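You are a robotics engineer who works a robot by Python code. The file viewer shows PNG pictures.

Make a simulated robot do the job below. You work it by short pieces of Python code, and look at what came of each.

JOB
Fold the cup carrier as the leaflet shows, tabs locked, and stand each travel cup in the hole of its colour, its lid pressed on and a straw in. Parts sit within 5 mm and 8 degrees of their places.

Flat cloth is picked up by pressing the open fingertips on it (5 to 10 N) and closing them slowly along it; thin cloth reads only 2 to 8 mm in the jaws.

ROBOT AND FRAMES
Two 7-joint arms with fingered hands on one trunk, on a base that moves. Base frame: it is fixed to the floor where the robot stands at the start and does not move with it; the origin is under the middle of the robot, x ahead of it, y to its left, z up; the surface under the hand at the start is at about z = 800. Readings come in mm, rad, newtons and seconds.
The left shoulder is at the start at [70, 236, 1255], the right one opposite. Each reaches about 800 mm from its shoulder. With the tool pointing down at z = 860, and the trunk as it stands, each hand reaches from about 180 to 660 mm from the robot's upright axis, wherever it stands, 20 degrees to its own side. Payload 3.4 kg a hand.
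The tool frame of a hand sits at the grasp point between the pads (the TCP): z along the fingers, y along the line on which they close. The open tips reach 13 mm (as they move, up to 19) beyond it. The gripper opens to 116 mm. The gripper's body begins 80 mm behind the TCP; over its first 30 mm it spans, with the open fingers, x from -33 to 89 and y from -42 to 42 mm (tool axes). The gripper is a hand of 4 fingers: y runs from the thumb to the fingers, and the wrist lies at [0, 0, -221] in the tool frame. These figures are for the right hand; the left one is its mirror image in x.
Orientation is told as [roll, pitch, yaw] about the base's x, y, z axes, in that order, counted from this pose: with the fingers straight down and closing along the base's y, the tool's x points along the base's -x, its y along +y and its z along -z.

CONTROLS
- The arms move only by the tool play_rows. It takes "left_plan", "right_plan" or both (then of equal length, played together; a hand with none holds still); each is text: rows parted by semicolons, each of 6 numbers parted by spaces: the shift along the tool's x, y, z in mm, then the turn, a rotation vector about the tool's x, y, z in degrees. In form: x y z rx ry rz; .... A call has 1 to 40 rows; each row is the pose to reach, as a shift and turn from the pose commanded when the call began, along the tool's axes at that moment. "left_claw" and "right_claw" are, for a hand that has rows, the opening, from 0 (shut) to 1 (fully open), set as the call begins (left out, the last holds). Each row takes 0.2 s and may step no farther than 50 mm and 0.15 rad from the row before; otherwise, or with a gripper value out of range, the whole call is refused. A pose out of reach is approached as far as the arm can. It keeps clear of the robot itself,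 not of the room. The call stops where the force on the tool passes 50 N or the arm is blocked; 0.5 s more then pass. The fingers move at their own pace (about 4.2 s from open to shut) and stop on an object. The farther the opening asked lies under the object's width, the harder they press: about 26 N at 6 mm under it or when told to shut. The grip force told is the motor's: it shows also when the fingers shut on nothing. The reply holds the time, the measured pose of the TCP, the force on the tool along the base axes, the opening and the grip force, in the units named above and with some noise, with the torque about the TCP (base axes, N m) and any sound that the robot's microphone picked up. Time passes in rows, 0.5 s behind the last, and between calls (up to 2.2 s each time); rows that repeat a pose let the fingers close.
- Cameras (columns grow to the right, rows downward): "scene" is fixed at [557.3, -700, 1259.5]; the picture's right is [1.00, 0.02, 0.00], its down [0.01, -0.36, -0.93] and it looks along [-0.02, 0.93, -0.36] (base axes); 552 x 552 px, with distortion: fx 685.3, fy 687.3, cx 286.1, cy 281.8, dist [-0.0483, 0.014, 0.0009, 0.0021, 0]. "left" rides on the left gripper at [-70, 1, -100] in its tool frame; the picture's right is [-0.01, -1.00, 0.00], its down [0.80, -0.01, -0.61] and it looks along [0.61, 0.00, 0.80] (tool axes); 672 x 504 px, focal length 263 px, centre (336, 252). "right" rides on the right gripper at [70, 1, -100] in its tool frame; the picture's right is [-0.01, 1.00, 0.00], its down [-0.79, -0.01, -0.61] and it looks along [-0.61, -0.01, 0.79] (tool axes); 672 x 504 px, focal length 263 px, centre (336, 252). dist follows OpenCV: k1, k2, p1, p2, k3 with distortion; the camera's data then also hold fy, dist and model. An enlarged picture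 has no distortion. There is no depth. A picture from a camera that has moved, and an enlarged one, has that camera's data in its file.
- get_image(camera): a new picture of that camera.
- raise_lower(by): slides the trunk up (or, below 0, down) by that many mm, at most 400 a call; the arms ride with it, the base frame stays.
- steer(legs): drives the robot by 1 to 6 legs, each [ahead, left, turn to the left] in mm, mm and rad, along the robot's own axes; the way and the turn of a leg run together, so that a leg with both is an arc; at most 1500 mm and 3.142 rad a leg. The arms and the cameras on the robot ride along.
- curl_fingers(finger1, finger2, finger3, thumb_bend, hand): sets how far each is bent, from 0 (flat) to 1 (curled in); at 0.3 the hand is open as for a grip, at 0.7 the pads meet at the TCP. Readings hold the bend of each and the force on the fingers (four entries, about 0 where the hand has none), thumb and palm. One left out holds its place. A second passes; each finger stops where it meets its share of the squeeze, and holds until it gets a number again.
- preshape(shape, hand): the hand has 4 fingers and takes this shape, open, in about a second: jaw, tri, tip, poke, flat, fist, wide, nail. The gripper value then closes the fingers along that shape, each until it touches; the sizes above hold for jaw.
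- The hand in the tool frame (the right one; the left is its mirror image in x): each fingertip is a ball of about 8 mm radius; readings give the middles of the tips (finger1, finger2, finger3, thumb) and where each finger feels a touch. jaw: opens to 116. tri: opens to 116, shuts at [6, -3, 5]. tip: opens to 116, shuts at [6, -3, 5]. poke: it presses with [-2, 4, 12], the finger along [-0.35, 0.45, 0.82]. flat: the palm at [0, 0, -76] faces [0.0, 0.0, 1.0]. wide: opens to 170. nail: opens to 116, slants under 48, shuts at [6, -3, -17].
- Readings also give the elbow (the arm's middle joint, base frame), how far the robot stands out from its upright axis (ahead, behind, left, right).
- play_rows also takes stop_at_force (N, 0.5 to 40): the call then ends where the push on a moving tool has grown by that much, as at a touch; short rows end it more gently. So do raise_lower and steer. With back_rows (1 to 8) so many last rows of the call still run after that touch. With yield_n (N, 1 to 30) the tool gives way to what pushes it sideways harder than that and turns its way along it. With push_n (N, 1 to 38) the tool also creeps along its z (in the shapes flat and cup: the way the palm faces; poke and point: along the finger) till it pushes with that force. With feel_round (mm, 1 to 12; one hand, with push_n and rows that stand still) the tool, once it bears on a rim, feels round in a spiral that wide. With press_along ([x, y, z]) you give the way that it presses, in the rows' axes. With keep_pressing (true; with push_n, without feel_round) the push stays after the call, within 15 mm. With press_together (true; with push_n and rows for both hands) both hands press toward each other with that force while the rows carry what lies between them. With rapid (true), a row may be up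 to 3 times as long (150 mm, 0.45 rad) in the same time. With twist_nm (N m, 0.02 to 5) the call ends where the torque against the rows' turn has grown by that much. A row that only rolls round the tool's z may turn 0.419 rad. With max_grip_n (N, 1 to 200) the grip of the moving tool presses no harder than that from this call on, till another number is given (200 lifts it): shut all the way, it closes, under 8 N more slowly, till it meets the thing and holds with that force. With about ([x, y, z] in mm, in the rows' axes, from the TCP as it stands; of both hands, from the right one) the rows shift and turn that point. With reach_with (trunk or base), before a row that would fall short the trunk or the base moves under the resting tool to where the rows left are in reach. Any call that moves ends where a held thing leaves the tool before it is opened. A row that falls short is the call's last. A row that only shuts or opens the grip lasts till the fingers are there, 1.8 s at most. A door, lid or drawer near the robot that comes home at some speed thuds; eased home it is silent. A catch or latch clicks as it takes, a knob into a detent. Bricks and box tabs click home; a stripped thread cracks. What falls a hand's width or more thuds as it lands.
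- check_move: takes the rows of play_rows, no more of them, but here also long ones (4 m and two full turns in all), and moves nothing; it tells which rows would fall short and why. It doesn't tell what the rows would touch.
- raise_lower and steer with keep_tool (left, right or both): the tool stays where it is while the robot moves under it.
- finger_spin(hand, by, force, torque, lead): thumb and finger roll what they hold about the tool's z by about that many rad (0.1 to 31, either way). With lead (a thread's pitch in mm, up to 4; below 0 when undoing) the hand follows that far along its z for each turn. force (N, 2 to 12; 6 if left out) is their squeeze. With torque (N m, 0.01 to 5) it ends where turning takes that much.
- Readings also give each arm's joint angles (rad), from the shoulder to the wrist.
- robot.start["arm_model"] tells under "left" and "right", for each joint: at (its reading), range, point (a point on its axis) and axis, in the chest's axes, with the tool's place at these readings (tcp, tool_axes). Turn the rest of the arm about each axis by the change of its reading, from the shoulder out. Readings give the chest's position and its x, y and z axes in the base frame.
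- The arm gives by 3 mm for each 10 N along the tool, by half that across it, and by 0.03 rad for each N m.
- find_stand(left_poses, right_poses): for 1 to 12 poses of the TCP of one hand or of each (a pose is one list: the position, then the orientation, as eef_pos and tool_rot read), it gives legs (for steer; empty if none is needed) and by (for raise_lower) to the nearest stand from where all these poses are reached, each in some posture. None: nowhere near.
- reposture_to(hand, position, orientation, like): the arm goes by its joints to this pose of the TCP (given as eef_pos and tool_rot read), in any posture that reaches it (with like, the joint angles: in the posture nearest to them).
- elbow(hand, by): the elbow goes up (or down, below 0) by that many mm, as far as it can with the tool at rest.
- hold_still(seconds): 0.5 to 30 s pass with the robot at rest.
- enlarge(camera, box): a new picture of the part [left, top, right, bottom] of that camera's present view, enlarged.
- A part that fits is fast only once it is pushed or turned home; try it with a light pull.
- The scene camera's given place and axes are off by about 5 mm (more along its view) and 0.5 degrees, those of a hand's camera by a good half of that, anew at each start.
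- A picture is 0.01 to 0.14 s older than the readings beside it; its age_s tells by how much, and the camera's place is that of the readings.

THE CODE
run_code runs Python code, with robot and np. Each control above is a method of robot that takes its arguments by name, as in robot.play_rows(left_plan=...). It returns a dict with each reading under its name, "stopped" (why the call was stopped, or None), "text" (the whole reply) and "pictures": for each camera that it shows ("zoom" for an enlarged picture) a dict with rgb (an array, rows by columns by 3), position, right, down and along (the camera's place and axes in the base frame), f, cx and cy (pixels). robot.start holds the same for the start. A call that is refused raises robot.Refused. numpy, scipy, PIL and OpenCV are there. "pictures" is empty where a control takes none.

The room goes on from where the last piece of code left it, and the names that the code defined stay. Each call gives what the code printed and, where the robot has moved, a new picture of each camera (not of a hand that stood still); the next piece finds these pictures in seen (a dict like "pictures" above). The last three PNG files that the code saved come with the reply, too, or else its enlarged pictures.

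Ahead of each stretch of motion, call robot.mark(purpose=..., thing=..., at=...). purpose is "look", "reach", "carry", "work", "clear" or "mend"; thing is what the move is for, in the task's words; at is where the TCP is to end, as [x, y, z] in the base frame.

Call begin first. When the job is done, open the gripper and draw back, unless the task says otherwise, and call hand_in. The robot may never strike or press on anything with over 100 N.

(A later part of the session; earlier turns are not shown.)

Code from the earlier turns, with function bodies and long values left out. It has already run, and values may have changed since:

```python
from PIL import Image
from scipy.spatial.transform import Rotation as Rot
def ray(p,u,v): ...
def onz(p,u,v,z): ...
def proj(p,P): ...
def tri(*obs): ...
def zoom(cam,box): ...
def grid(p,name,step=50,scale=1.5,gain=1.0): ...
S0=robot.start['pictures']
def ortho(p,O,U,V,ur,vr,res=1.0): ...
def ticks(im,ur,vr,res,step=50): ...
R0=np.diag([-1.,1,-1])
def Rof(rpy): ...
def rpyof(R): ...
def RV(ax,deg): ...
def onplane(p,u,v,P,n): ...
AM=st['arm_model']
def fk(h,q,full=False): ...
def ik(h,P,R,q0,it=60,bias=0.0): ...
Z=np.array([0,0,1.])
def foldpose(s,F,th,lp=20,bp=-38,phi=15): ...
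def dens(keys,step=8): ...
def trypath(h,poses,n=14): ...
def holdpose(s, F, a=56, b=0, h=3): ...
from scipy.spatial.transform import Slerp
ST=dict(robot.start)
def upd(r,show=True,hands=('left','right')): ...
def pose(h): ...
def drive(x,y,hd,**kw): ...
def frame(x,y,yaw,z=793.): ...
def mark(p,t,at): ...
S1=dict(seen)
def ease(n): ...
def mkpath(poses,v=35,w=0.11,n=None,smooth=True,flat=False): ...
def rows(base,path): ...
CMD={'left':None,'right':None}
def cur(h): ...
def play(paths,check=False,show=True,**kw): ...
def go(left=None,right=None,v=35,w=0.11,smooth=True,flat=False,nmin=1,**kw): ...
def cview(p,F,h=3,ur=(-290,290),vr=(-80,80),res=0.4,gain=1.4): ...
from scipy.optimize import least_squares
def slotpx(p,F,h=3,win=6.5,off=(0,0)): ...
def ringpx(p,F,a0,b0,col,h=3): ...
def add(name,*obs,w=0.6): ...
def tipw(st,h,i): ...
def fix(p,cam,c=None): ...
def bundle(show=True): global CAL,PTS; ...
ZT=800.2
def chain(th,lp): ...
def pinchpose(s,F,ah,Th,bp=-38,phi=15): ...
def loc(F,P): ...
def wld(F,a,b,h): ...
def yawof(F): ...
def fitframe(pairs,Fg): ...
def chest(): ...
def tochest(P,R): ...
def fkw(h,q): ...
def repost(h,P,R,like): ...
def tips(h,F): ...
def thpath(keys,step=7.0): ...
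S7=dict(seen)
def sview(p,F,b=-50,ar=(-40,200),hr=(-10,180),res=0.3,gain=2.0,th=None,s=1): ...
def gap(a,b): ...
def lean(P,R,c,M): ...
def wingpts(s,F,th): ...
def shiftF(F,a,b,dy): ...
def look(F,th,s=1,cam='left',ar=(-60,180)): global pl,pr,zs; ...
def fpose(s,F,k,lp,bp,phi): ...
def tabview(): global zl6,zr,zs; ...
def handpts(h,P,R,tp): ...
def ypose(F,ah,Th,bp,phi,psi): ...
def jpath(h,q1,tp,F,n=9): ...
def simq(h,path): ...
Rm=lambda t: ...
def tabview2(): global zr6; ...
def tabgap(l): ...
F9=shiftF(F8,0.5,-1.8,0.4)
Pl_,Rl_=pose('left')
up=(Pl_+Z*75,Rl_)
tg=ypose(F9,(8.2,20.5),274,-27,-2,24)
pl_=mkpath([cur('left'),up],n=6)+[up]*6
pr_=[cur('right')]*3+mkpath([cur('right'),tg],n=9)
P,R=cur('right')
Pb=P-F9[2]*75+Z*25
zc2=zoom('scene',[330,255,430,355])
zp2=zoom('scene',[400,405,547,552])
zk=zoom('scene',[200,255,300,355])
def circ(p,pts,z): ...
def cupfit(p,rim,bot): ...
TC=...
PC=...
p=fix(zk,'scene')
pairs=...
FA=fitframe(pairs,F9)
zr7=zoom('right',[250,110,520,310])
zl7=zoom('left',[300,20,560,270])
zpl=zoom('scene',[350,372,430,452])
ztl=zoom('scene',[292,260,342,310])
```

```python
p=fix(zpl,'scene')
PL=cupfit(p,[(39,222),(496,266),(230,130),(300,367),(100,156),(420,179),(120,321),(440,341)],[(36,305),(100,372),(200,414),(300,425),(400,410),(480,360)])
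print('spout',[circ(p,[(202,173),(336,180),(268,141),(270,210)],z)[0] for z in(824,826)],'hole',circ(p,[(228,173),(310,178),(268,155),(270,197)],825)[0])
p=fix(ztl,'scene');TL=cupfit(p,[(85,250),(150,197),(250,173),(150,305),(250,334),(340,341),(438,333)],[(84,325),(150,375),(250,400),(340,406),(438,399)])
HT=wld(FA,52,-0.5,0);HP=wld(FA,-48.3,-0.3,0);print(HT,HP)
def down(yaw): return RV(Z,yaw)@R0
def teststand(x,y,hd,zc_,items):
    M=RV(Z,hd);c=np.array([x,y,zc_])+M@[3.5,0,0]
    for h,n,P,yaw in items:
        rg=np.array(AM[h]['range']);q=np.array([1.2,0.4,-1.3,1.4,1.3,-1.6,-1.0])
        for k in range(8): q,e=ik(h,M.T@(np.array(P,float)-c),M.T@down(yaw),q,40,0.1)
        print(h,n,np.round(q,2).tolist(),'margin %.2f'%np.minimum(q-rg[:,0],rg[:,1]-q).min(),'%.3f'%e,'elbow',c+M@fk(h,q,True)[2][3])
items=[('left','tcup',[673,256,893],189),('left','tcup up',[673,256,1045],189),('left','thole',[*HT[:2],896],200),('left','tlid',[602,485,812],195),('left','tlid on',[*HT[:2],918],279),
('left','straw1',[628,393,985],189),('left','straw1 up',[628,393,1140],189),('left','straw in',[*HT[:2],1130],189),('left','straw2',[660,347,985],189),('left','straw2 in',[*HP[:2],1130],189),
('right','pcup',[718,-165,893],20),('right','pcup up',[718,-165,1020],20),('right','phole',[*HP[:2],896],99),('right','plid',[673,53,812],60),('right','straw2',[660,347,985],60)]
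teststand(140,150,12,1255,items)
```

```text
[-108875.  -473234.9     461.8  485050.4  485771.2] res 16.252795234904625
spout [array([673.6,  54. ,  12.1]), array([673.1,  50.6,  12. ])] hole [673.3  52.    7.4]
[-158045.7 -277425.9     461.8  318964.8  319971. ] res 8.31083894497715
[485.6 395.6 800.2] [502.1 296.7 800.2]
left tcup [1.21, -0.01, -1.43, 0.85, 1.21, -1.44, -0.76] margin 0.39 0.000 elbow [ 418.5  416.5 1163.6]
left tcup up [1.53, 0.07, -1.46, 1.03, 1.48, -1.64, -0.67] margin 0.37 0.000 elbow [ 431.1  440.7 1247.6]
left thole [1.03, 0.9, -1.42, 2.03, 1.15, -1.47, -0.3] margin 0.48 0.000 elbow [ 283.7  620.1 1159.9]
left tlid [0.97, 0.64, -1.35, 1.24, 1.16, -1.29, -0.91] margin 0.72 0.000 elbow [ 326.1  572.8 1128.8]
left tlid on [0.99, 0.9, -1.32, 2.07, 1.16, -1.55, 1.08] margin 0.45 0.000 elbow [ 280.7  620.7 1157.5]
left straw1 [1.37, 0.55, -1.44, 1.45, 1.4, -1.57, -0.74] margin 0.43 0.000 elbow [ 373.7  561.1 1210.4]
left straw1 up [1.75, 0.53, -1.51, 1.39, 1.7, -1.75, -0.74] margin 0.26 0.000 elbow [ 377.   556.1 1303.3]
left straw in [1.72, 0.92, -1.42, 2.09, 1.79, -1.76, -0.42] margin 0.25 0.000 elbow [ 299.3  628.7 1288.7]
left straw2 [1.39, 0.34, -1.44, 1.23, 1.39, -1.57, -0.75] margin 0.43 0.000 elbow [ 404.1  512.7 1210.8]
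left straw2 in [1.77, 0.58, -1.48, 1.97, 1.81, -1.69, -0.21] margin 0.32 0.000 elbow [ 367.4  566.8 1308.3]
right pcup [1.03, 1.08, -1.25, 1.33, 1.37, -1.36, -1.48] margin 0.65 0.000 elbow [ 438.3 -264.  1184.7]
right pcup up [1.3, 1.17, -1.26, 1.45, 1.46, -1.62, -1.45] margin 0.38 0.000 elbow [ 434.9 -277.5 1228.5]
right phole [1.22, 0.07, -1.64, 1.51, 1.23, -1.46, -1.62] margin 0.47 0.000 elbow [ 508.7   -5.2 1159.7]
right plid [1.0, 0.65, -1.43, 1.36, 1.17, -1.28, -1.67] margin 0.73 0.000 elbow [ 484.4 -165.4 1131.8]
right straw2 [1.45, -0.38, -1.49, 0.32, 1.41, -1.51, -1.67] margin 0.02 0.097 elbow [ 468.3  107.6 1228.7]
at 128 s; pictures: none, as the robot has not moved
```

```python
def cupfit(p,rim,bot,h0=115,z0=ZT):
    def res(c):
        return np.r_[[np.linalg.norm(onz(p,u,v,z0+c[2])[:2]-c[:2])-c[3] for u,v in rim],[np.linalg.norm(onz(p,u,v,z0)[:2]-c[:2])-c[4] for u,v in bot]]
    c0=circ(p,rim,z0+h0)[0]
    o=least_squares(res,[c0[0],c0[1],h0,c0[2],c0[2]]);print(o.x,'res',np.abs(o.fun).max());return o.x
PL=cupfit(fix(zpl,'scene'),[(39,222),(496,266),(230,130),(300,367),(100,156),(420,179),(120,321),(440,341)],[(36,305),(100,372),(200,414),(300,425),(400,410),(480,360)],11)
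TL=cupfit(fix(ztl,'scene'),[(85,250),(150,197),(250,173),(150,305),(250,334),(340,341),(438,333)],[(84,325),(150,375),(250,400),(340,406),(438,399)],11)
mark('reach','travel cups',[673,256,893])
r=upd(robot.raise_lower(by=100));CMD={'left':None,'right':None}
x0,y0,h0=ST['robot x, y, heading'];NS=(140,150,np.radians(12))
M=RV(Z,np.degrees(h0-NS[2]))
def before(P,R): return np.array([x0,y0,0])+M@(np.array(P,float)-[NS[0],NS[1],0]),M@R
LH=before([668,252,1040],down(189));RH=before([708,-160,1020],down(40));print(LH[0],RH[0])
P,R=cur('right');sl=Slerp([0,1],Rot.from_matrix([R,RH[1]]))
WR=[(P*0.6+RH[0]*0.4+[-5,0,10],sl(.35).as_matrix()),RH];WL=[LH]
with np.printoptions(precision=2): print(simq('right',mkpath([cur('right')]+WR))[::3]);print(simq('left',mkpath([cur('left')]+WL))[::3])
rc=go(left=WL,right=WR,w=0.12,check=True)
if 'every row' in rc['text']:
    r=go(left=WL,right=WR,w=0.12,left_claw=0.85,right_claw=0.85)
    print(r['left_shape'],r['right_shape'],r['left_joint angles'],r['right_joint angles'])
```

```text
[673.5  51.8  10.9  40.5  41.5] res 1.6223152133046455
[602.8 483.2  10.7  39.7  41.4] res 1.118408032424142
t 129.8 stopped: None
  left [452.4, 383.2, 1034.8] [0.13, 0.311, 1.761] F [0.9, 0.9, 0.3] M [-0.03, 0.0, 0.02] w 0.0 g 0.0 [0.0, 0.1, 0.0, 0.0, 0.1, 0.1]
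  right [366.0, 316.3, 965.2] [1.147, 1.493, -1.418] F [0.1, -0.3, 0.0] M [0.02, 0.0, 0.03] w 164.2 g 0.1 [0.0, 0.0, 0.0, 0.0, 0.1, 0.1]
   chest axes: [[0.9874, 0.158, -0.0027], [-0.158, 0.9874, 0.0003], [0.0027, 0.0001, 1.0]]
[ 428.7  351.8 1040. ] [ 447.5  -61.7 1020. ]
[[ 1.07  0.65 -2.08  2.01 -0.9  -1.3  -2.7   0.  ]
 [ 1.01  0.7  -2.    2.07 -0.85 -1.4  -2.63  0.  ]
 [ 0.93  0.76 -1.88  2.15 -0.73 -1.54 -2.53  0.  ]
 [ 0.87  0.82 -1.7   2.24 -0.53 -1.68 -2.4   0.  ]
 [ 0.82  0.88 -1.46  2.29 -0.22 -1.79 -2.22  0.  ]
 [ 0.81  0.95 -1.19  2.28  0.19 -1.83 -2.05  0.  ]
 [ 0.82  1.03 -0.96  2.16  0.59 -1.82 -1.9   0.  ]
 [ 0.85  1.09 -0.82  1.96  0.91 -1.79 -1.82  0.  ]
 [ 0.88  1.11 -0.76  1.75  1.13 -1.77 -1.79  0.  ]
 [ 0.92  1.11 -0.75  1.57  1.26 -1.78 -1.78  0.  ]]
[[ 1.2   0.09 -0.82  0.96  1.15 -1.77 -2.39  0.  ]
 [ 1.19  0.12 -0.87  1.08  1.13 -1.76 -2.02  0.  ]
 [ 1.19  0.11 -0.93  1.15  1.08 -1.77 -1.53  0.  ]
 [ 1.23  0.06 -0.98  1.15  1.04 -1.82 -1.07  0.  ]
 [ 1.27  0.02 -1.03  1.09  1.04 -1.85 -0.76  0.  ]]
every row is in reach
left fingertips at the last pose, as now bent (base frame): [[413.0, 317.0, 1028.0], [448.0, 343.0, 1028.0], [446.0, 363.0, 1028.0], [412.0, 327.0, 1044.0]]
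right fingertips at the last pose, as now bent (base frame): [[380.0, -2.0, 1030.0], [452.0, -34.0, 1016.0], [469.0, -57.0, 1017.0], [488.0, -145.0, 1030.0]]
t 136.2 stopped: None
  left [428.8, 350.7, 1041.4] [-0.004, 0.004, -3.036] F [-0.6, -0.3, -0.4] M [0.02, 0.0, 0.05] w 0.0 g 0.0 [0.0, 0.0, 0.0, 0.1, 0.0, 0.0]
  right [449.0, -61.0, 1020.2] [0.001, 0.005, 0.65] F [0.4, -0.6, -1.1] M [0.01, -0.01, 0.01] w 0.0 g 0.1 [0.0, 0.0, 0.1, 0.0, 0.0, 0.0]
   left joints allow a turn about the tool's z of : [2.269, -3.84]
   right joints allow a turn about the tool's z of : [4.887, -1.222]
   chest axes: [[0.9874, 0.158, -0.0031], [-0.158, 0.9874, 0.0016], [0.0033, -0.0011, 1.0]]
  err left [ 0.1 -1.1  1.4] [ 0.3 -0.2 -0. ] rows 29
  err right [1.5 0.7 0.2] [-0.1  0.3  0.2] rows 29
flat flat [1.216, -0.031, -0.934, 1.1, 0.916, -1.923, -0.733] [0.88, 1.086, -0.674, 1.534, 1.246, -1.813, -1.794]
at 136 s; pictures: scene, right, left
```

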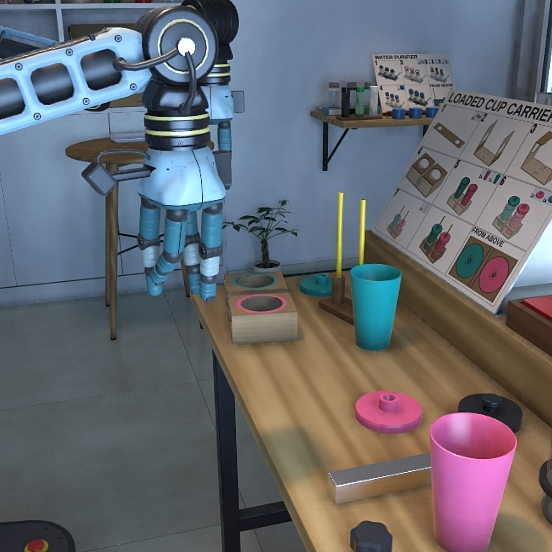

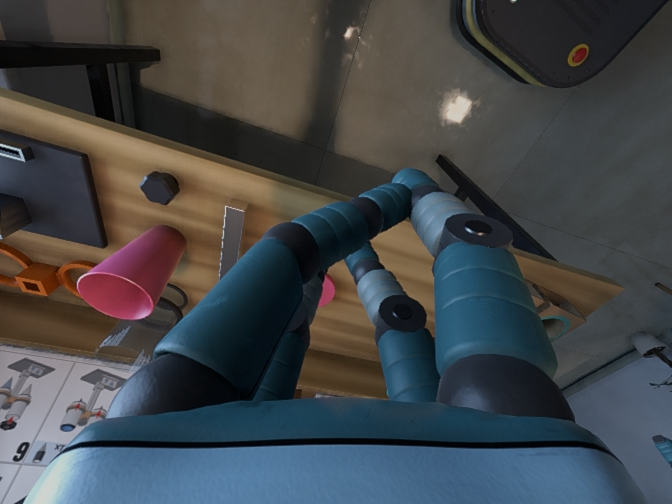

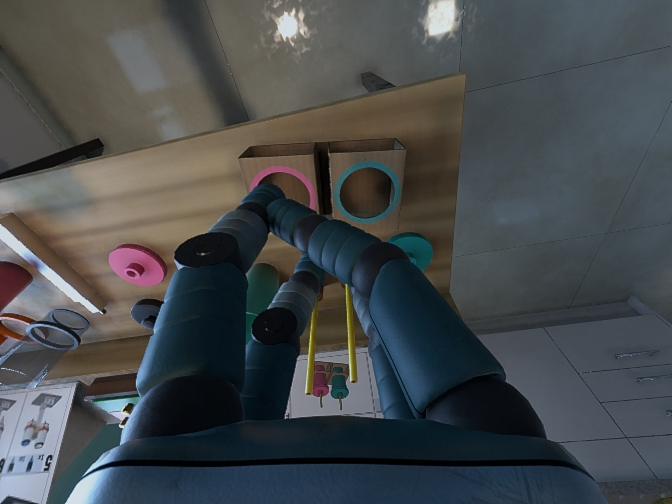

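```python
S11=dict(seen)
zl8=zoom('left',[220,125,440,290]);zl9=zoom('left',[260,290,410,410]);zl10=zoom('left',[95,230,185,300])
print('feet',onz(fix(S11['right'],'right'),440,157,30),onz(fix(S11['right'],'right'),158,54,30),'base',onz(fix(S11['right'],'right'),520,80,250))
mark('reach','travel cups',[673,256,893])
r=drive(*NS);CMD={'left':None,'right':None};print(r['robot x, y, heading'])
r=upd(robot.preshape(shape='jaw',hand='left'),False)
r=upd(robot.preshape(shape='jaw',hand='right'))
```

```text
feet [413.9 439.7  30. ] [ 749.1 -572.2   30. ] base [139.5 342.8 250. ]
t 139.1 stopped: None
  left [669.7, 256.2, 1040.6] [-0.002, 0.0, -2.98] F [-0.2, -0.1, 0.2] M [0.01, 0.01, 0.02] w 0.0 g 0.1 [0.1, 0.0, 0.1, 0.0, 0.0, 0.0]
  right [711.3, -153.4, 1019.1] [-0.001, 0.004, 0.705] F [0.8, -0.6, -0.4] M [0.01, 0.02, -0.03] w 0.0 g 0.0 [0.1, 0.0, 0.0, 0.1, 0.0, 0.0]
   chest axes: [[0.9772, 0.2124, -0.0031], [-0.2124, 0.9772, 0.0016], [0.0034, -0.0009, 1.0]]
[142.3, 150.7, 0.214]
t 140.9 stopped: None
  left [669.7, 256.3, 1040.7] [-0.002, 0.0, -2.98] F [-0.9, 0.1, 0.6] M [0.01, -0.02, 0.01] w 116.4 g 0.1 [0.0, 0.0, 0.0, 0.0, 0.0, 0.0]
  right [711.2, -153.4, 1019.2] [-0.001, 0.004, 0.705] F [-0.6, -0.5, -0.8] M [0.0, 0.0, 0.01] w 115.9 g 0.1 [0.1, 0.0, 0.0, 0.0, 0.0, 0.0]
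   chest axes: [[0.9772, 0.2124, -0.0031], [-0.2124, 0.9772, 0.0016], [0.0034, -0.0009, 1.0]]
at 141 s; pictures: scene, right, left, 229_zoom.png, 230_zoom.png, 231_zoom.png
```

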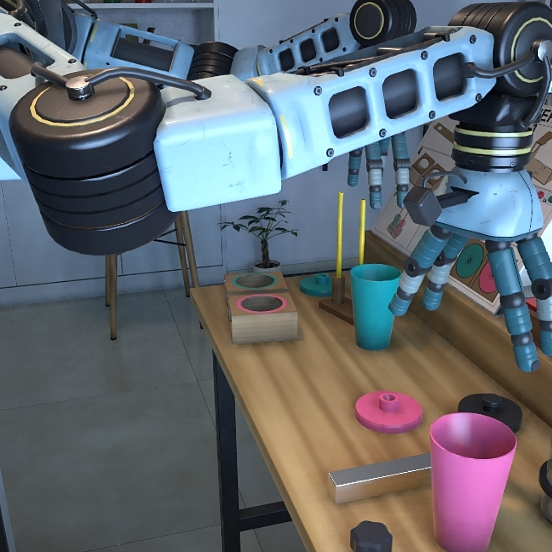

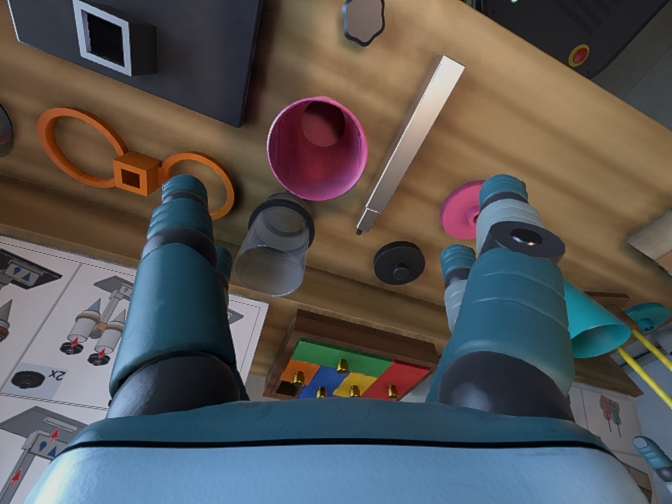

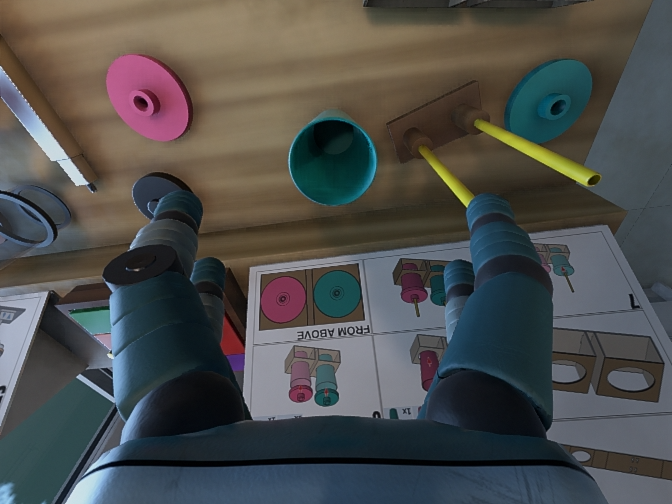

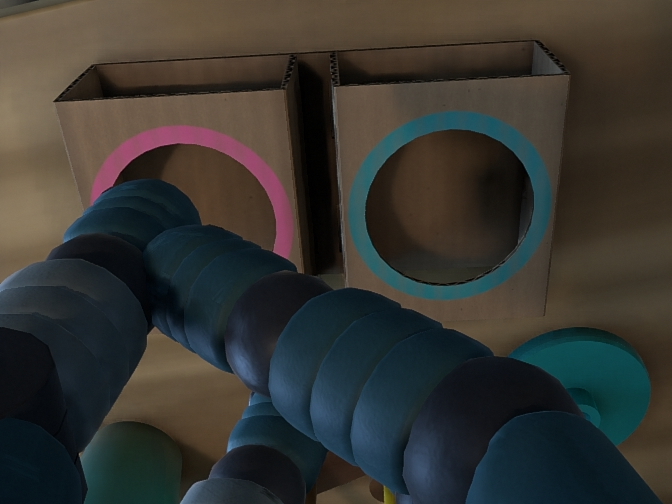

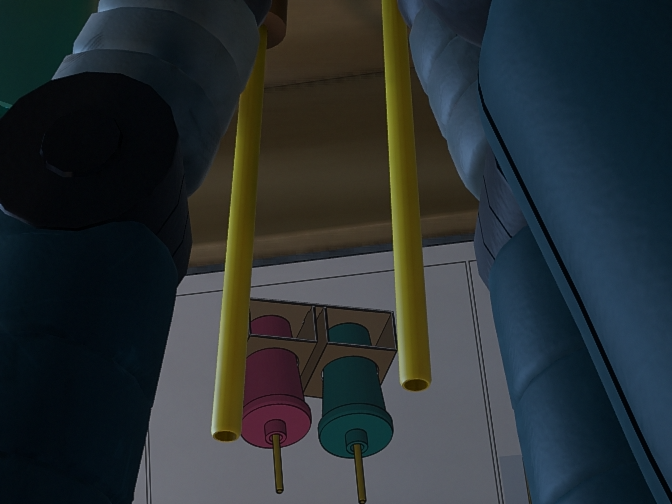

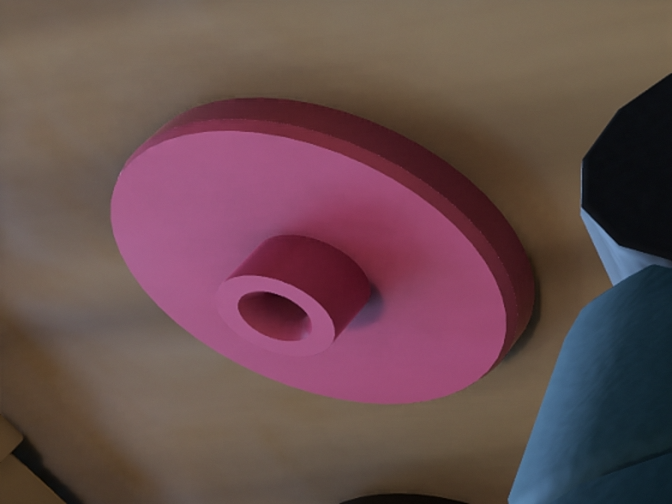

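```python
S12=dict(seen)
zl11=zoom('left',[270,95,400,215]);zl12=zoom('left',[490,50,630,200]);zl13=zoom('left',[95,45,205,150]);zr8=zoom('right',[255,85,385,215])
Image.fromarray(np.clip(np.hstack([zl11['rgb'],zr8['rgb']])*1.4,0,255).astype(np.uint8)).save('a.png')
Image.fromarray(np.clip(np.hstack([zl12['rgb'],zl13['rgb']])*1.4,0,255).astype(np.uint8)).save('b.png')
Image.fromarray(np.hstack([ticks(ortho(fix(p,c),[C_[0],C_[1],ZT+114.5],[1,0,0],[0,-1,0],(-50,50),(-50,50),0.2),(-50,50),(-50,50),0.2,10) for p,c,C_ in((zl11,'left',TC),(zr8,'right',PC))])).save('c.png')
```

```text
at 141 s; pictures: a.png, b.png, c.png
```

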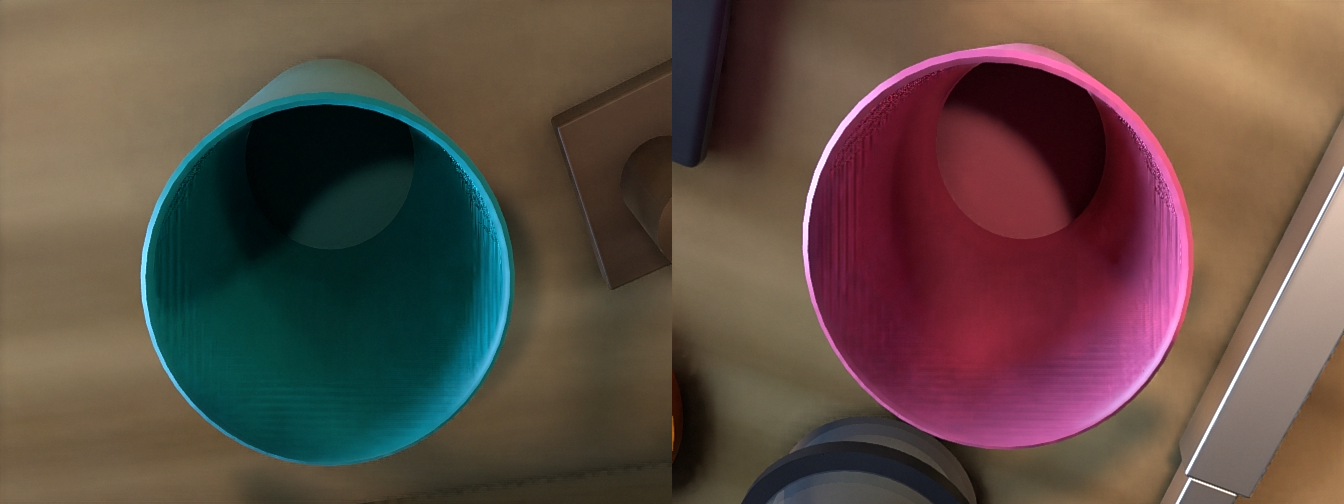

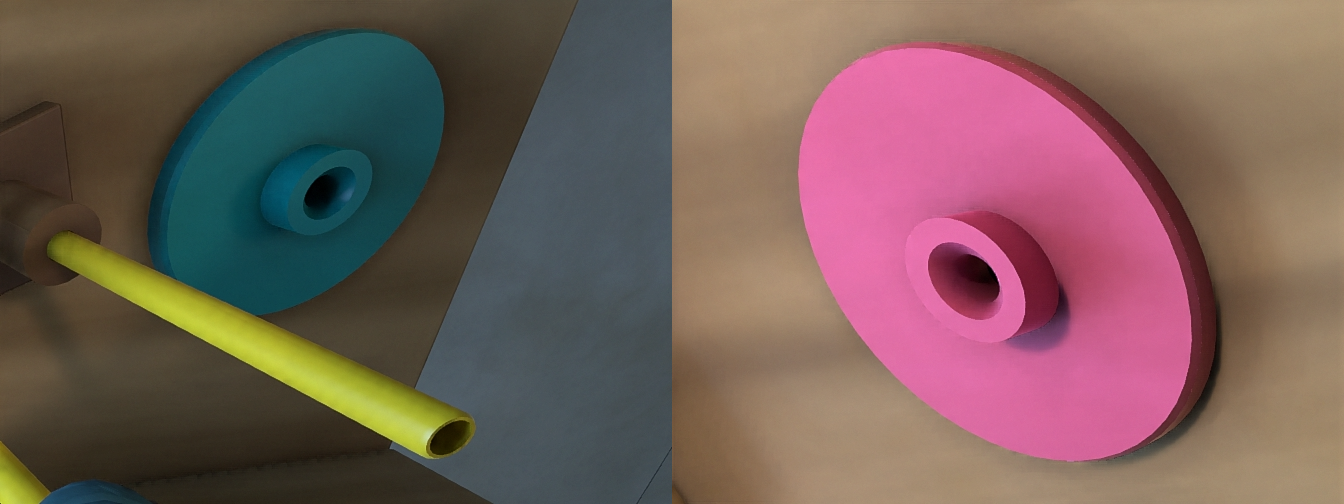

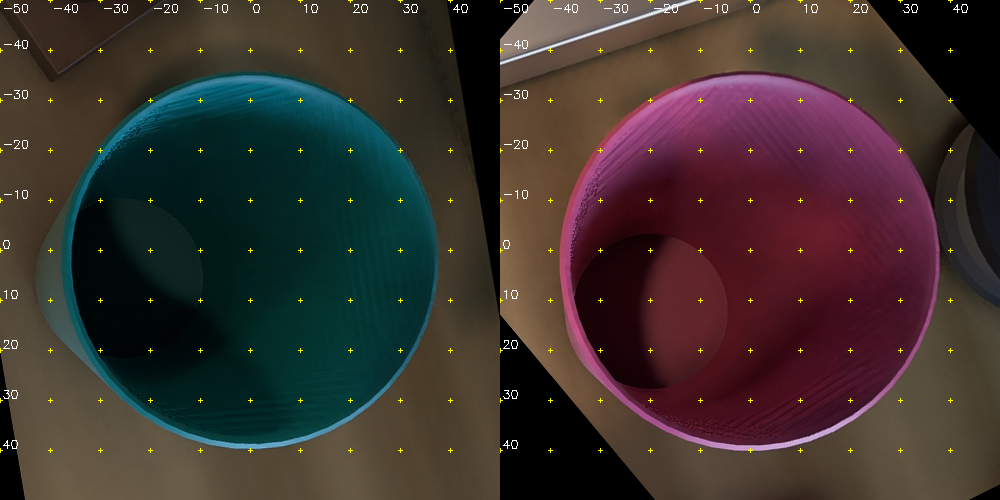

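```python
add('tlid',('left',zl12,330,193),('scene',ztl,331,172),w=0.4);add('plid',('left',zl13,293,281),('left',zl10,275,316),('scene',zpl,269,176),w=0.4)
add('straw1',('left',zl12,451,438),('left',zl9,416,384),w=0.4);add('straw2',('left',zl9,226,435),w=0.4)
bundle(False);print({k:PTS[k] for k in('tlid','plid','straw1','straw2')})
rp=ringpx(fix(zl8,'left'),FA,52,0,'teal',48.2)[1];print(rp)
GT=np.array([673.3,254.8,896.]);GP=np.array([717.7,-167.2,896.])
mark('reach','travel cups',GT)
r=go(left=[(GT+Z*60,down(189)),(GT,down(189))],right=[(GP+Z*55,down(40)),(GP,down(40))],v=16,left_claw=0.78,right_claw=0.78)
r=play({'left':[cur('left')]*5,'right':[cur('right')]*5},left_claw=0.0,right_claw=0.0,max_grip_n=14)
print(r['left_fingertips'],r['right_fingertips'])
```

```text
{'scene': array([ 4.71, -5.29,  7.43, -0.07, -0.15,  0.24]), 'right': array([ 0.71,  2.15,  1.48,  0.07, -0.12, -0.01]), 'left': array([-0.47, -2.59, -1.11,  0.4 ,  0.04,  0.12])} rms 0.7182786909645981 3.1524504221801086
{'tlid': array([602.5, 485. , 824.4]), 'plid': array([672.5,  51.1, 825.6]), 'straw1': array([ 627.6,  392.2, 1001.4]), 'straw2': array([ 660.1,  346.4, 1001.4])}
[46.9  4.5 39.4]
t 143.6 stopped: None
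  left [671.7, 254.7, 896.1] [-0.002, 0.0, -2.982] F [0.6, 0.1, -0.2] M [-0.05, 0.02, 0.03] w 91.0 g 0.0 [0.1, 0.0, 0.0, 0.0, 0.1, 0.1]
  right [718.3, -165.8, 897.2] [0.0, 0.001, 0.696] F [-0.3, -0.1, 1.1] M [-0.02, -0.02, 0.03] w 90.2 g 0.2 [0.1, 0.0, 0.1, 0.0, 0.0, 0.1]
   left joints allow a turn about the tool's z of : [2.269, -4.014]
   right joints allow a turn about the tool's z of : [5.934, -1.047]
   chest axes: [[0.9772, 0.2124, -0.003], [-0.2124, 0.9772, 0.0016], [0.0033, -0.001, 1.0]]
  err left [-1.6 -0.1  0.1] [0.1 0.  0.1] rows 10
  err right [0.6 1.4 1.2] [-0.   0.  -0.1] rows 10
t 147.1 stopped: None
  left [671.9, 254.9, 895.9] [-0.002, 0.0, -2.98] F [-0.1, -0.6, -0.1] M [0.01, 0.0, -0.01] w 53.8 g 13.8 [12.7, 11.5, 12.2, 0.0, 11.5, 0.0]
  right [718.1, -165.8, 896.9] [0.0, 0.001, 0.696] F [0.0, -0.2, 0.0] M [-0.01, 0.02, -0.02] w 55.2 g 14.0 [11.4, 12.8, 10.7, 0.0, 13.0, 0.0]
   left_mean force : [0.09, -0.04, -0.1]
   left_touch : [[-17.4, 29.8, 5.0], [15.9, 33.9, 4.4], [16.6, -29.9, 4.3], [-14.9, -28.7, 4.2]]
   right_mean force : [0.01, -0.02, -0.02]
   right_touch : [[15.9, 32.4, 4.2], [-17.0, 30.8, 3.3], [-15.6, -30.1, 3.6], [16.8, -30.3, 3.8]]
   left joints allow a turn about the tool's z of : [2.269, -4.014]
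   right joints allow a turn about the tool's z of : [5.934, -1.047]
   chest axes: [[0.9772, 0.2124, -0.0032], [-0.2124, 0.9772, 0.0017], [0.0035, -0.001, 1.0]]
  err left [-1.4  0.1 -0.1] [0.1 0.  0.3] rows 5
  err right [0.4 1.4 0.9] [-0.   0.  -0.1] rows 5
[[-19.6, 36.2, 3.5], [19.7, 37.1, 3.6], [18.8, -35.5, 4.7], [-19.3, -33.2, 4.3]] [[19.1, 37.0, 4.6], [-19.4, 35.3, 3.5], [-18.9, -33.9, 3.8], [19.2, -35.3, 3.6]]
at 147 s; pictures: scene, right, left
```

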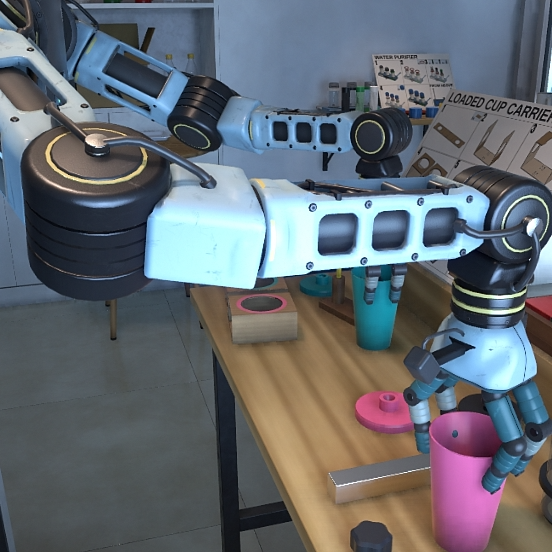

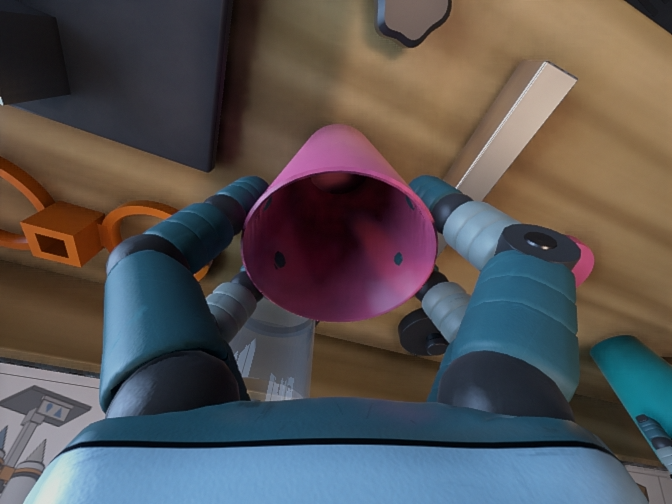

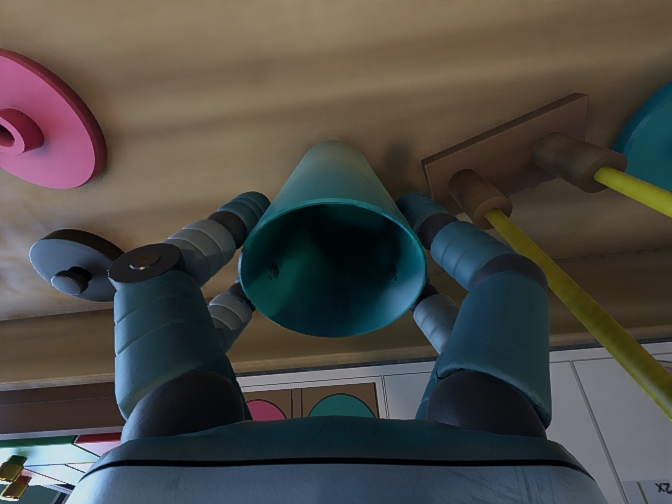

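```python
def cupoff(h):
    t=np.array(ST[h+'_fingertips']);o=least_squares(lambda c:np.linalg.norm(t[:,:2]-c[:2],axis=1)-c[2],[0,0,40]).x;return np.array([o[0],o[1],0])
oL,oR=cupoff('left'),cupoff('right');print(oL,oR)
RT=down(195);PT=np.r_[HT[:2],962]-RT@oL
mark('carry','teal travel cup',np.r_[HT[:2],899])
r=go(left=[(GT+[-1,-1,35],down(189)),(np.array([645,250,968.]),down(189)),(np.array([555,295,985.]),down(191)),(PT+Z*14,RT),(PT,RT)],
     right=[(GP+Z*45,down(40)),(np.array([700,-130,985.]),down(48)),(np.array([610,90,985.]),down(80))],v=24)
zk=zoom('scene',[190,215,330,355]);zl=zoom('left',[216,90,456,350])
Image.fromarray(zk['rgb']).save('a.png');Image.fromarray(np.clip(zl['rgb']*1.5,0,255).astype(np.uint8)).save('b.png')
```

```text
[1.4 1.3 0. ] [1.4 0.8 0. ]
t 151.6 stopped: None
  left [483.2, 399.4, 961.3] [-0.002, 0.005, -2.88] F [-0.3, -0.5, -1.0] M [0.02, 0.03, 0.0] w 53.8 g 13.8 [12.9, 11.4, 12.2, 0.0, 11.5, 0.0]
  right [607.7, 88.8, 985.7] [-0.001, 0.0, 1.395] F [0.1, 0.4, -0.1] M [-0.02, -0.01, -0.03] w 54.2 g 13.9 [13.1, 13.6, 13.4, 0.0, 13.5, 0.0]
   left_touch : [[-17.3, 30.1, 4.3], [15.3, 33.4, 3.9], [16.9, -29.5, 3.6], [-15.5, -27.8, 3.3]]
   right_touch : [[16.4, 32.1, 4.6], [-17.1, 30.9, 4.2], [-16.1, -29.3, 4.2], [16.3, -30.4, 3.4]]
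   left joints allow a turn about the tool's z of : [2.618, -3.491]
   right joints allow a turn about the tool's z of : [4.712, -1.222]
   chest axes: [[0.9772, 0.2124, -0.0027], [-0.2124, 0.9772, -0.0001], [0.0026, 0.0007, 1.0]]
  err left [-0.7  2.9 -0.7] [ 0.2 -0.2 -0. ] rows 15
  err right [-2.3 -1.2  0.7] [-0.  -0.1 -0.1] rows 15
at 152 s; pictures: scene, right, left, a.png, b.png
```

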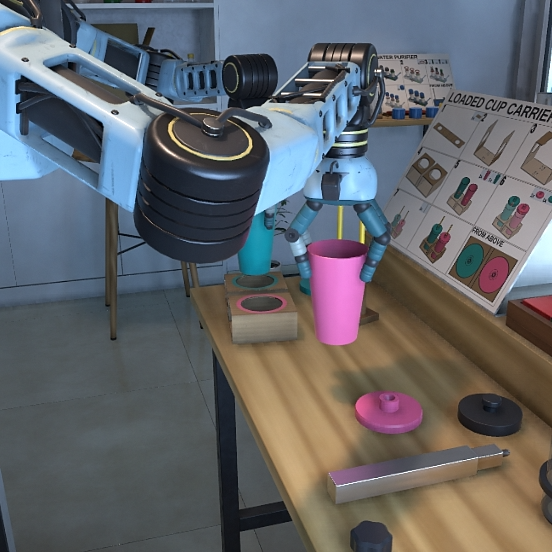

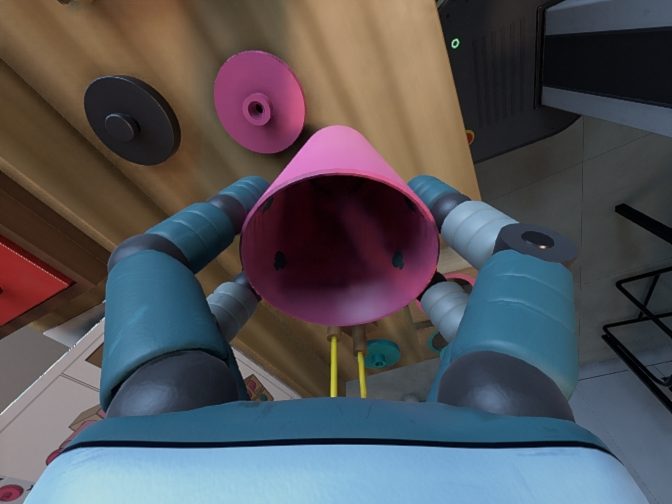

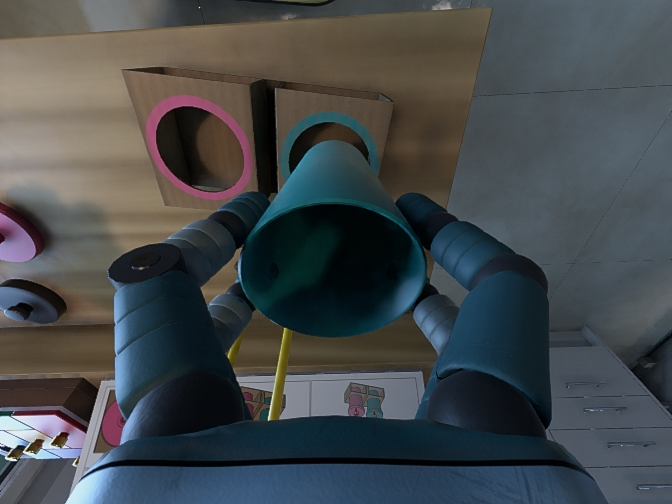

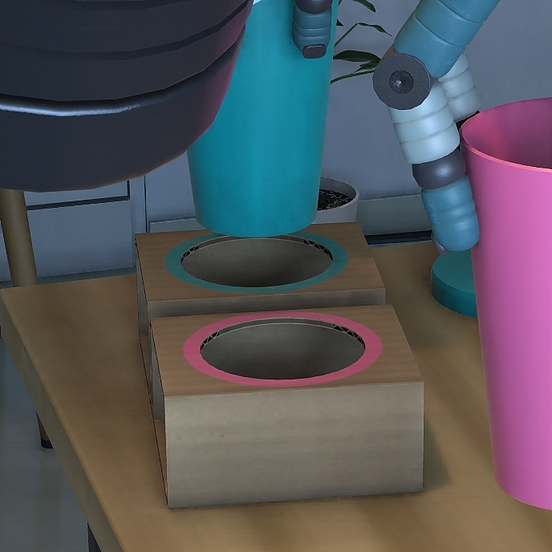

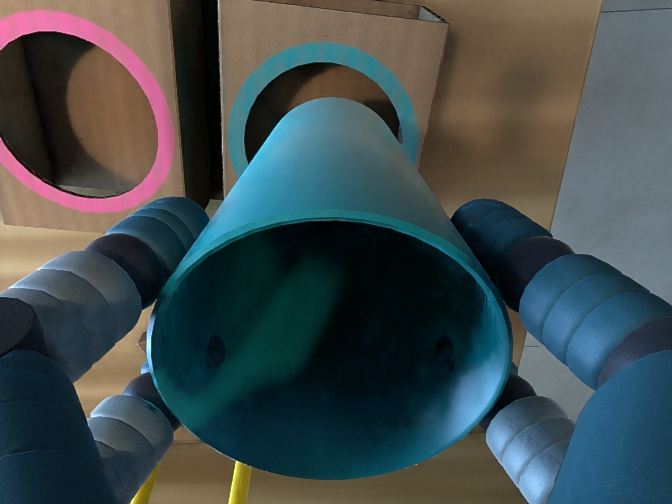

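```python
S13=dict(seen)
def circr(p,pts,z,rad):
    X=np.array([onz(p,u,v,z)[:2] for u,v in pts]);c=circ(p,pts,z)[0]
    return least_squares(lambda c:np.linalg.norm(X-c,axis=1)-rad,c[:2]).x
p=fix(zl,'left');P,R=pose('left');zb=ZT+P[2]-896
ring=circ(p,[(230,135),(324,42),(419,140),(260,68),(390,68),(233,165),(416,165)],ZT+48.2)[0]
bot=circr(p,[(334,97),(300,106),(368,106),(285,119),(383,120)],zb,26.6)
rim=circ(p,[(146,340),(512,340),(330,209),(335,480),(200,247),(460,248),(210,441),(460,437)],zb+114.5)[0]
print(ring,bot,rim,HT)
tgt=(ring[:2]+HT[:2])/2-FA[1][:2]*0.7;d=tgt-(bot*0.6+rim[:2]*0.4);print(d)
PT2=PT+np.r_[d,0]
mark('carry','teal travel cup',np.r_[PT2[:2],899])
r=go(left=[(np.r_[PT2[:2],948],RT),(np.r_[PT2[:2],904],RT)],v=9)
zk=zoom('scene',[190,215,330,355]);Image.fromarray(zk['rgb']).save('a.png')
```

```text
[486.4 395.9  39.5] [487.5 400.1] [488.1 399.5  38.4] [485.6 395.6 800.2]
[-1.7 -4.8]
t 153.7 stopped: None
  left [482.3, 394.4, 902.0] [-0.002, 0.005, -2.882] F [0.1, 0.1, -0.4] M [0.01, -0.01, 0.01] w 53.8 g 14.2 [12.8, 11.4, 12.3, 0.1, 11.5, 0.1]
  right [607.8, 88.4, 986.0] [-0.001, -0.002, 1.395] F [1.1, 0.8, -0.1] M [-0.03, 0.0, 0.02] w 54.2 g 14.2 [13.2, 13.5, 13.5, 0.0, 13.4, 0.0]
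   left_touch : [[-17.4, 30.8, 3.7], [16.1, 33.6, 4.0], [17.0, -30.1, 4.1], [-15.3, -29.2, 4.1]]
   right_touch : [[16.2, 31.5, 4.5], [-17.5, 30.9, 3.8], [-15.5, -29.4, 4.1], [17.4, -30.4, 3.2]]
   left joints allow a turn about the tool's z of : [2.618, -3.665]
   chest axes: [[0.9772, 0.2124, -0.0027], [-0.2124, 0.9772, -0.0001], [0.0026, 0.0007, 1.0]]
  err left [ 0.1  2.7 -2. ] [ 0.2 -0.2 -0.1] rows 7
at 154 s; pictures: scene, left, a.png
```

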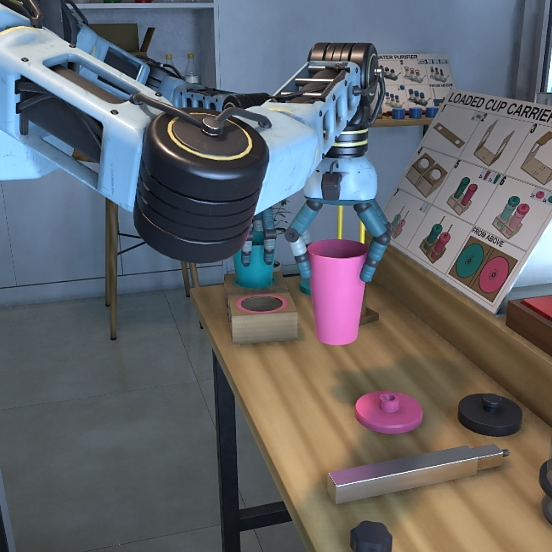

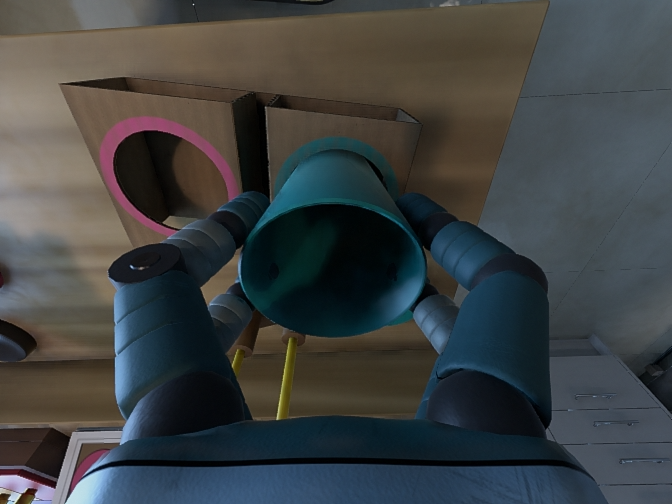

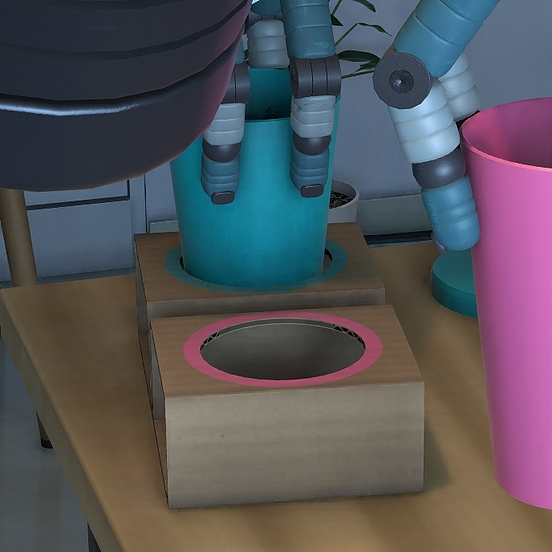

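```python
PT3=np.r_[PT2[:2]+[1.2,0.2],897.5]
r=go(left=[(np.r_[PT3[:2],902.5],RT),(PT3,RT)],v=1.5,flat=True,stop_at_force=3)
Pm,_=pose('left');print('set at',Pm)
if CMD['left'] is None: CMD['left']=(np.r_[PT3[:2],Pm[2]+2],RT)
P0=CMD['left'][0]
mark('clear','teal travel cup',P0+Z*60)
r=play({'left':[cur('left')]*4},left_claw=0.8,show=False);print(r['left_width'],r['left_ft_force'])
RP=down(99);PP=np.r_[HP[:2],964]-RP@oR
TLc=np.array([602.6,484.5,0]);RLd=down(108)
mark('carry','pink travel cup',np.r_[HP[:2],899])
pl_=mkpath([cur('left'),(P0+Z*48,RT),(np.array([510,425,968.]),down(180)),(TLc+[-8,-2,935],down(120)),(TLc+Z*875,RLd)],n=20)
pr_=[cur('right')]*6+mkpath([cur('right'),(PP+Z*16,RP),(PP,RP)],n=14)
tl=[[-19,54,5],[19,54,5],[19,-54,5],[-19,-54,5]]
straws=(np.array([np.r_[PTS[k][:2],z] for k in('straw1','straw2') for z in range(810,1003,8)]),np.full(50,4.))
print(np.array([gap(handpts('left',*a,tl),handpts('right',*b,ST['right_fingertips'])) for a,b in zip(pl_,pr_)]).min(),np.array([gap(handpts('left',*a,tl),straws) for a in pl_]).min())
r=play({'left':pl_,'right':pr_})
zk=zoom('scene',[190,215,330,355]);zr=zoom('right',[216,70,456,330]);zl=zoom('left',[236,90,436,260])
Image.fromarray(zk['rgb']).save('a.png');Image.fromarray(np.clip(np.hstack([zr['rgb'],zl['rgb']])*1.4,0,255).astype(np.uint8)).save('b.png')
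```

```text
t 155.3 stopped: None
  left [483.1, 392.7, 898.2] [-0.003, 0.007, -2.885] F [0.2, -0.6, 1.1] M [-0.01, -0.02, 0.0] w 54.0 g 13.8 [12.9, 12.5, 13.2, 0.1, 11.5, 0.0]
  right [607.7, 88.3, 986.1] [-0.001, -0.002, 1.395] F [-0.4, -0.7, 0.0] M [-0.02, -0.03, -0.01] w 54.2 g 14.3 [13.4, 14.0, 13.8, 0.0, 13.6, 0.0]
   left_touch : [[-17.4, 30.9, 4.0], [15.9, 33.1, 4.1], [17.5, -30.3, 4.4], [-15.6, -29.8, 4.6]]
   right_touch : [[16.4, 31.8, 4.3], [-16.8, 30.1, 4.1], [-16.1, -28.5, 3.7], [17.2, -30.3, 3.6]]
   left joints allow a turn about the tool's z of : [2.618, -3.84]
   chest axes: [[0.9772, 0.2124, -0.0025], [-0.2124, 0.9772, 0.0], [0.0025, 0.0006, 1.0]]
  err left [-0.3  0.8  0.7] [ 0.3 -0.3 -0.3] rows 5
set at [483.1 392.7 898.2]
91.5 [0.1, 0.5, 0.2]
103.80293339486077 35.67704735012186
t 162.2 stopped: None
  left [601.5, 485.3, 873.7] [0.004, 0.004, 1.883] F [0.4, -0.8, -0.1] M [-0.01, 0.0, 0.01] w 91.5 g 0.1 [0.0, 0.0, 0.0, 0.1, 0.0, 0.0]
  right [501.3, 300.2, 964.1] [-0.001, 0.004, 1.727] F [0.3, -0.6, -1.1] M [0.0, 0.0, 0.02] w 54.2 g 14.0 [13.4, 14.0, 13.9, 0.1, 13.6, 0.0]
   right_touch : [[15.3, 31.8, 3.8], [-16.7, 30.8, 3.8], [-16.2, -29.4, 3.7], [17.4, -29.9, 3.5]]
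   left joints allow a turn about the tool's z of : [0.698, -6.109]
   right joints allow a turn about the tool's z of : [4.712, -1.396]
   chest axes: [[0.9772, 0.2124, -0.003], [-0.2124, 0.9772, -0.0011], [0.0027, 0.0017, 1.0]]
  err left [-1.1  0.8 -1.3] [-0.3  0.1 -0.1] rows 20
  err right [-1.4  2.   0.1] [-0.2 -0.1 -0.1] rows 20
at 162 s; pictures: scene, right, left, a.png, b.png
```

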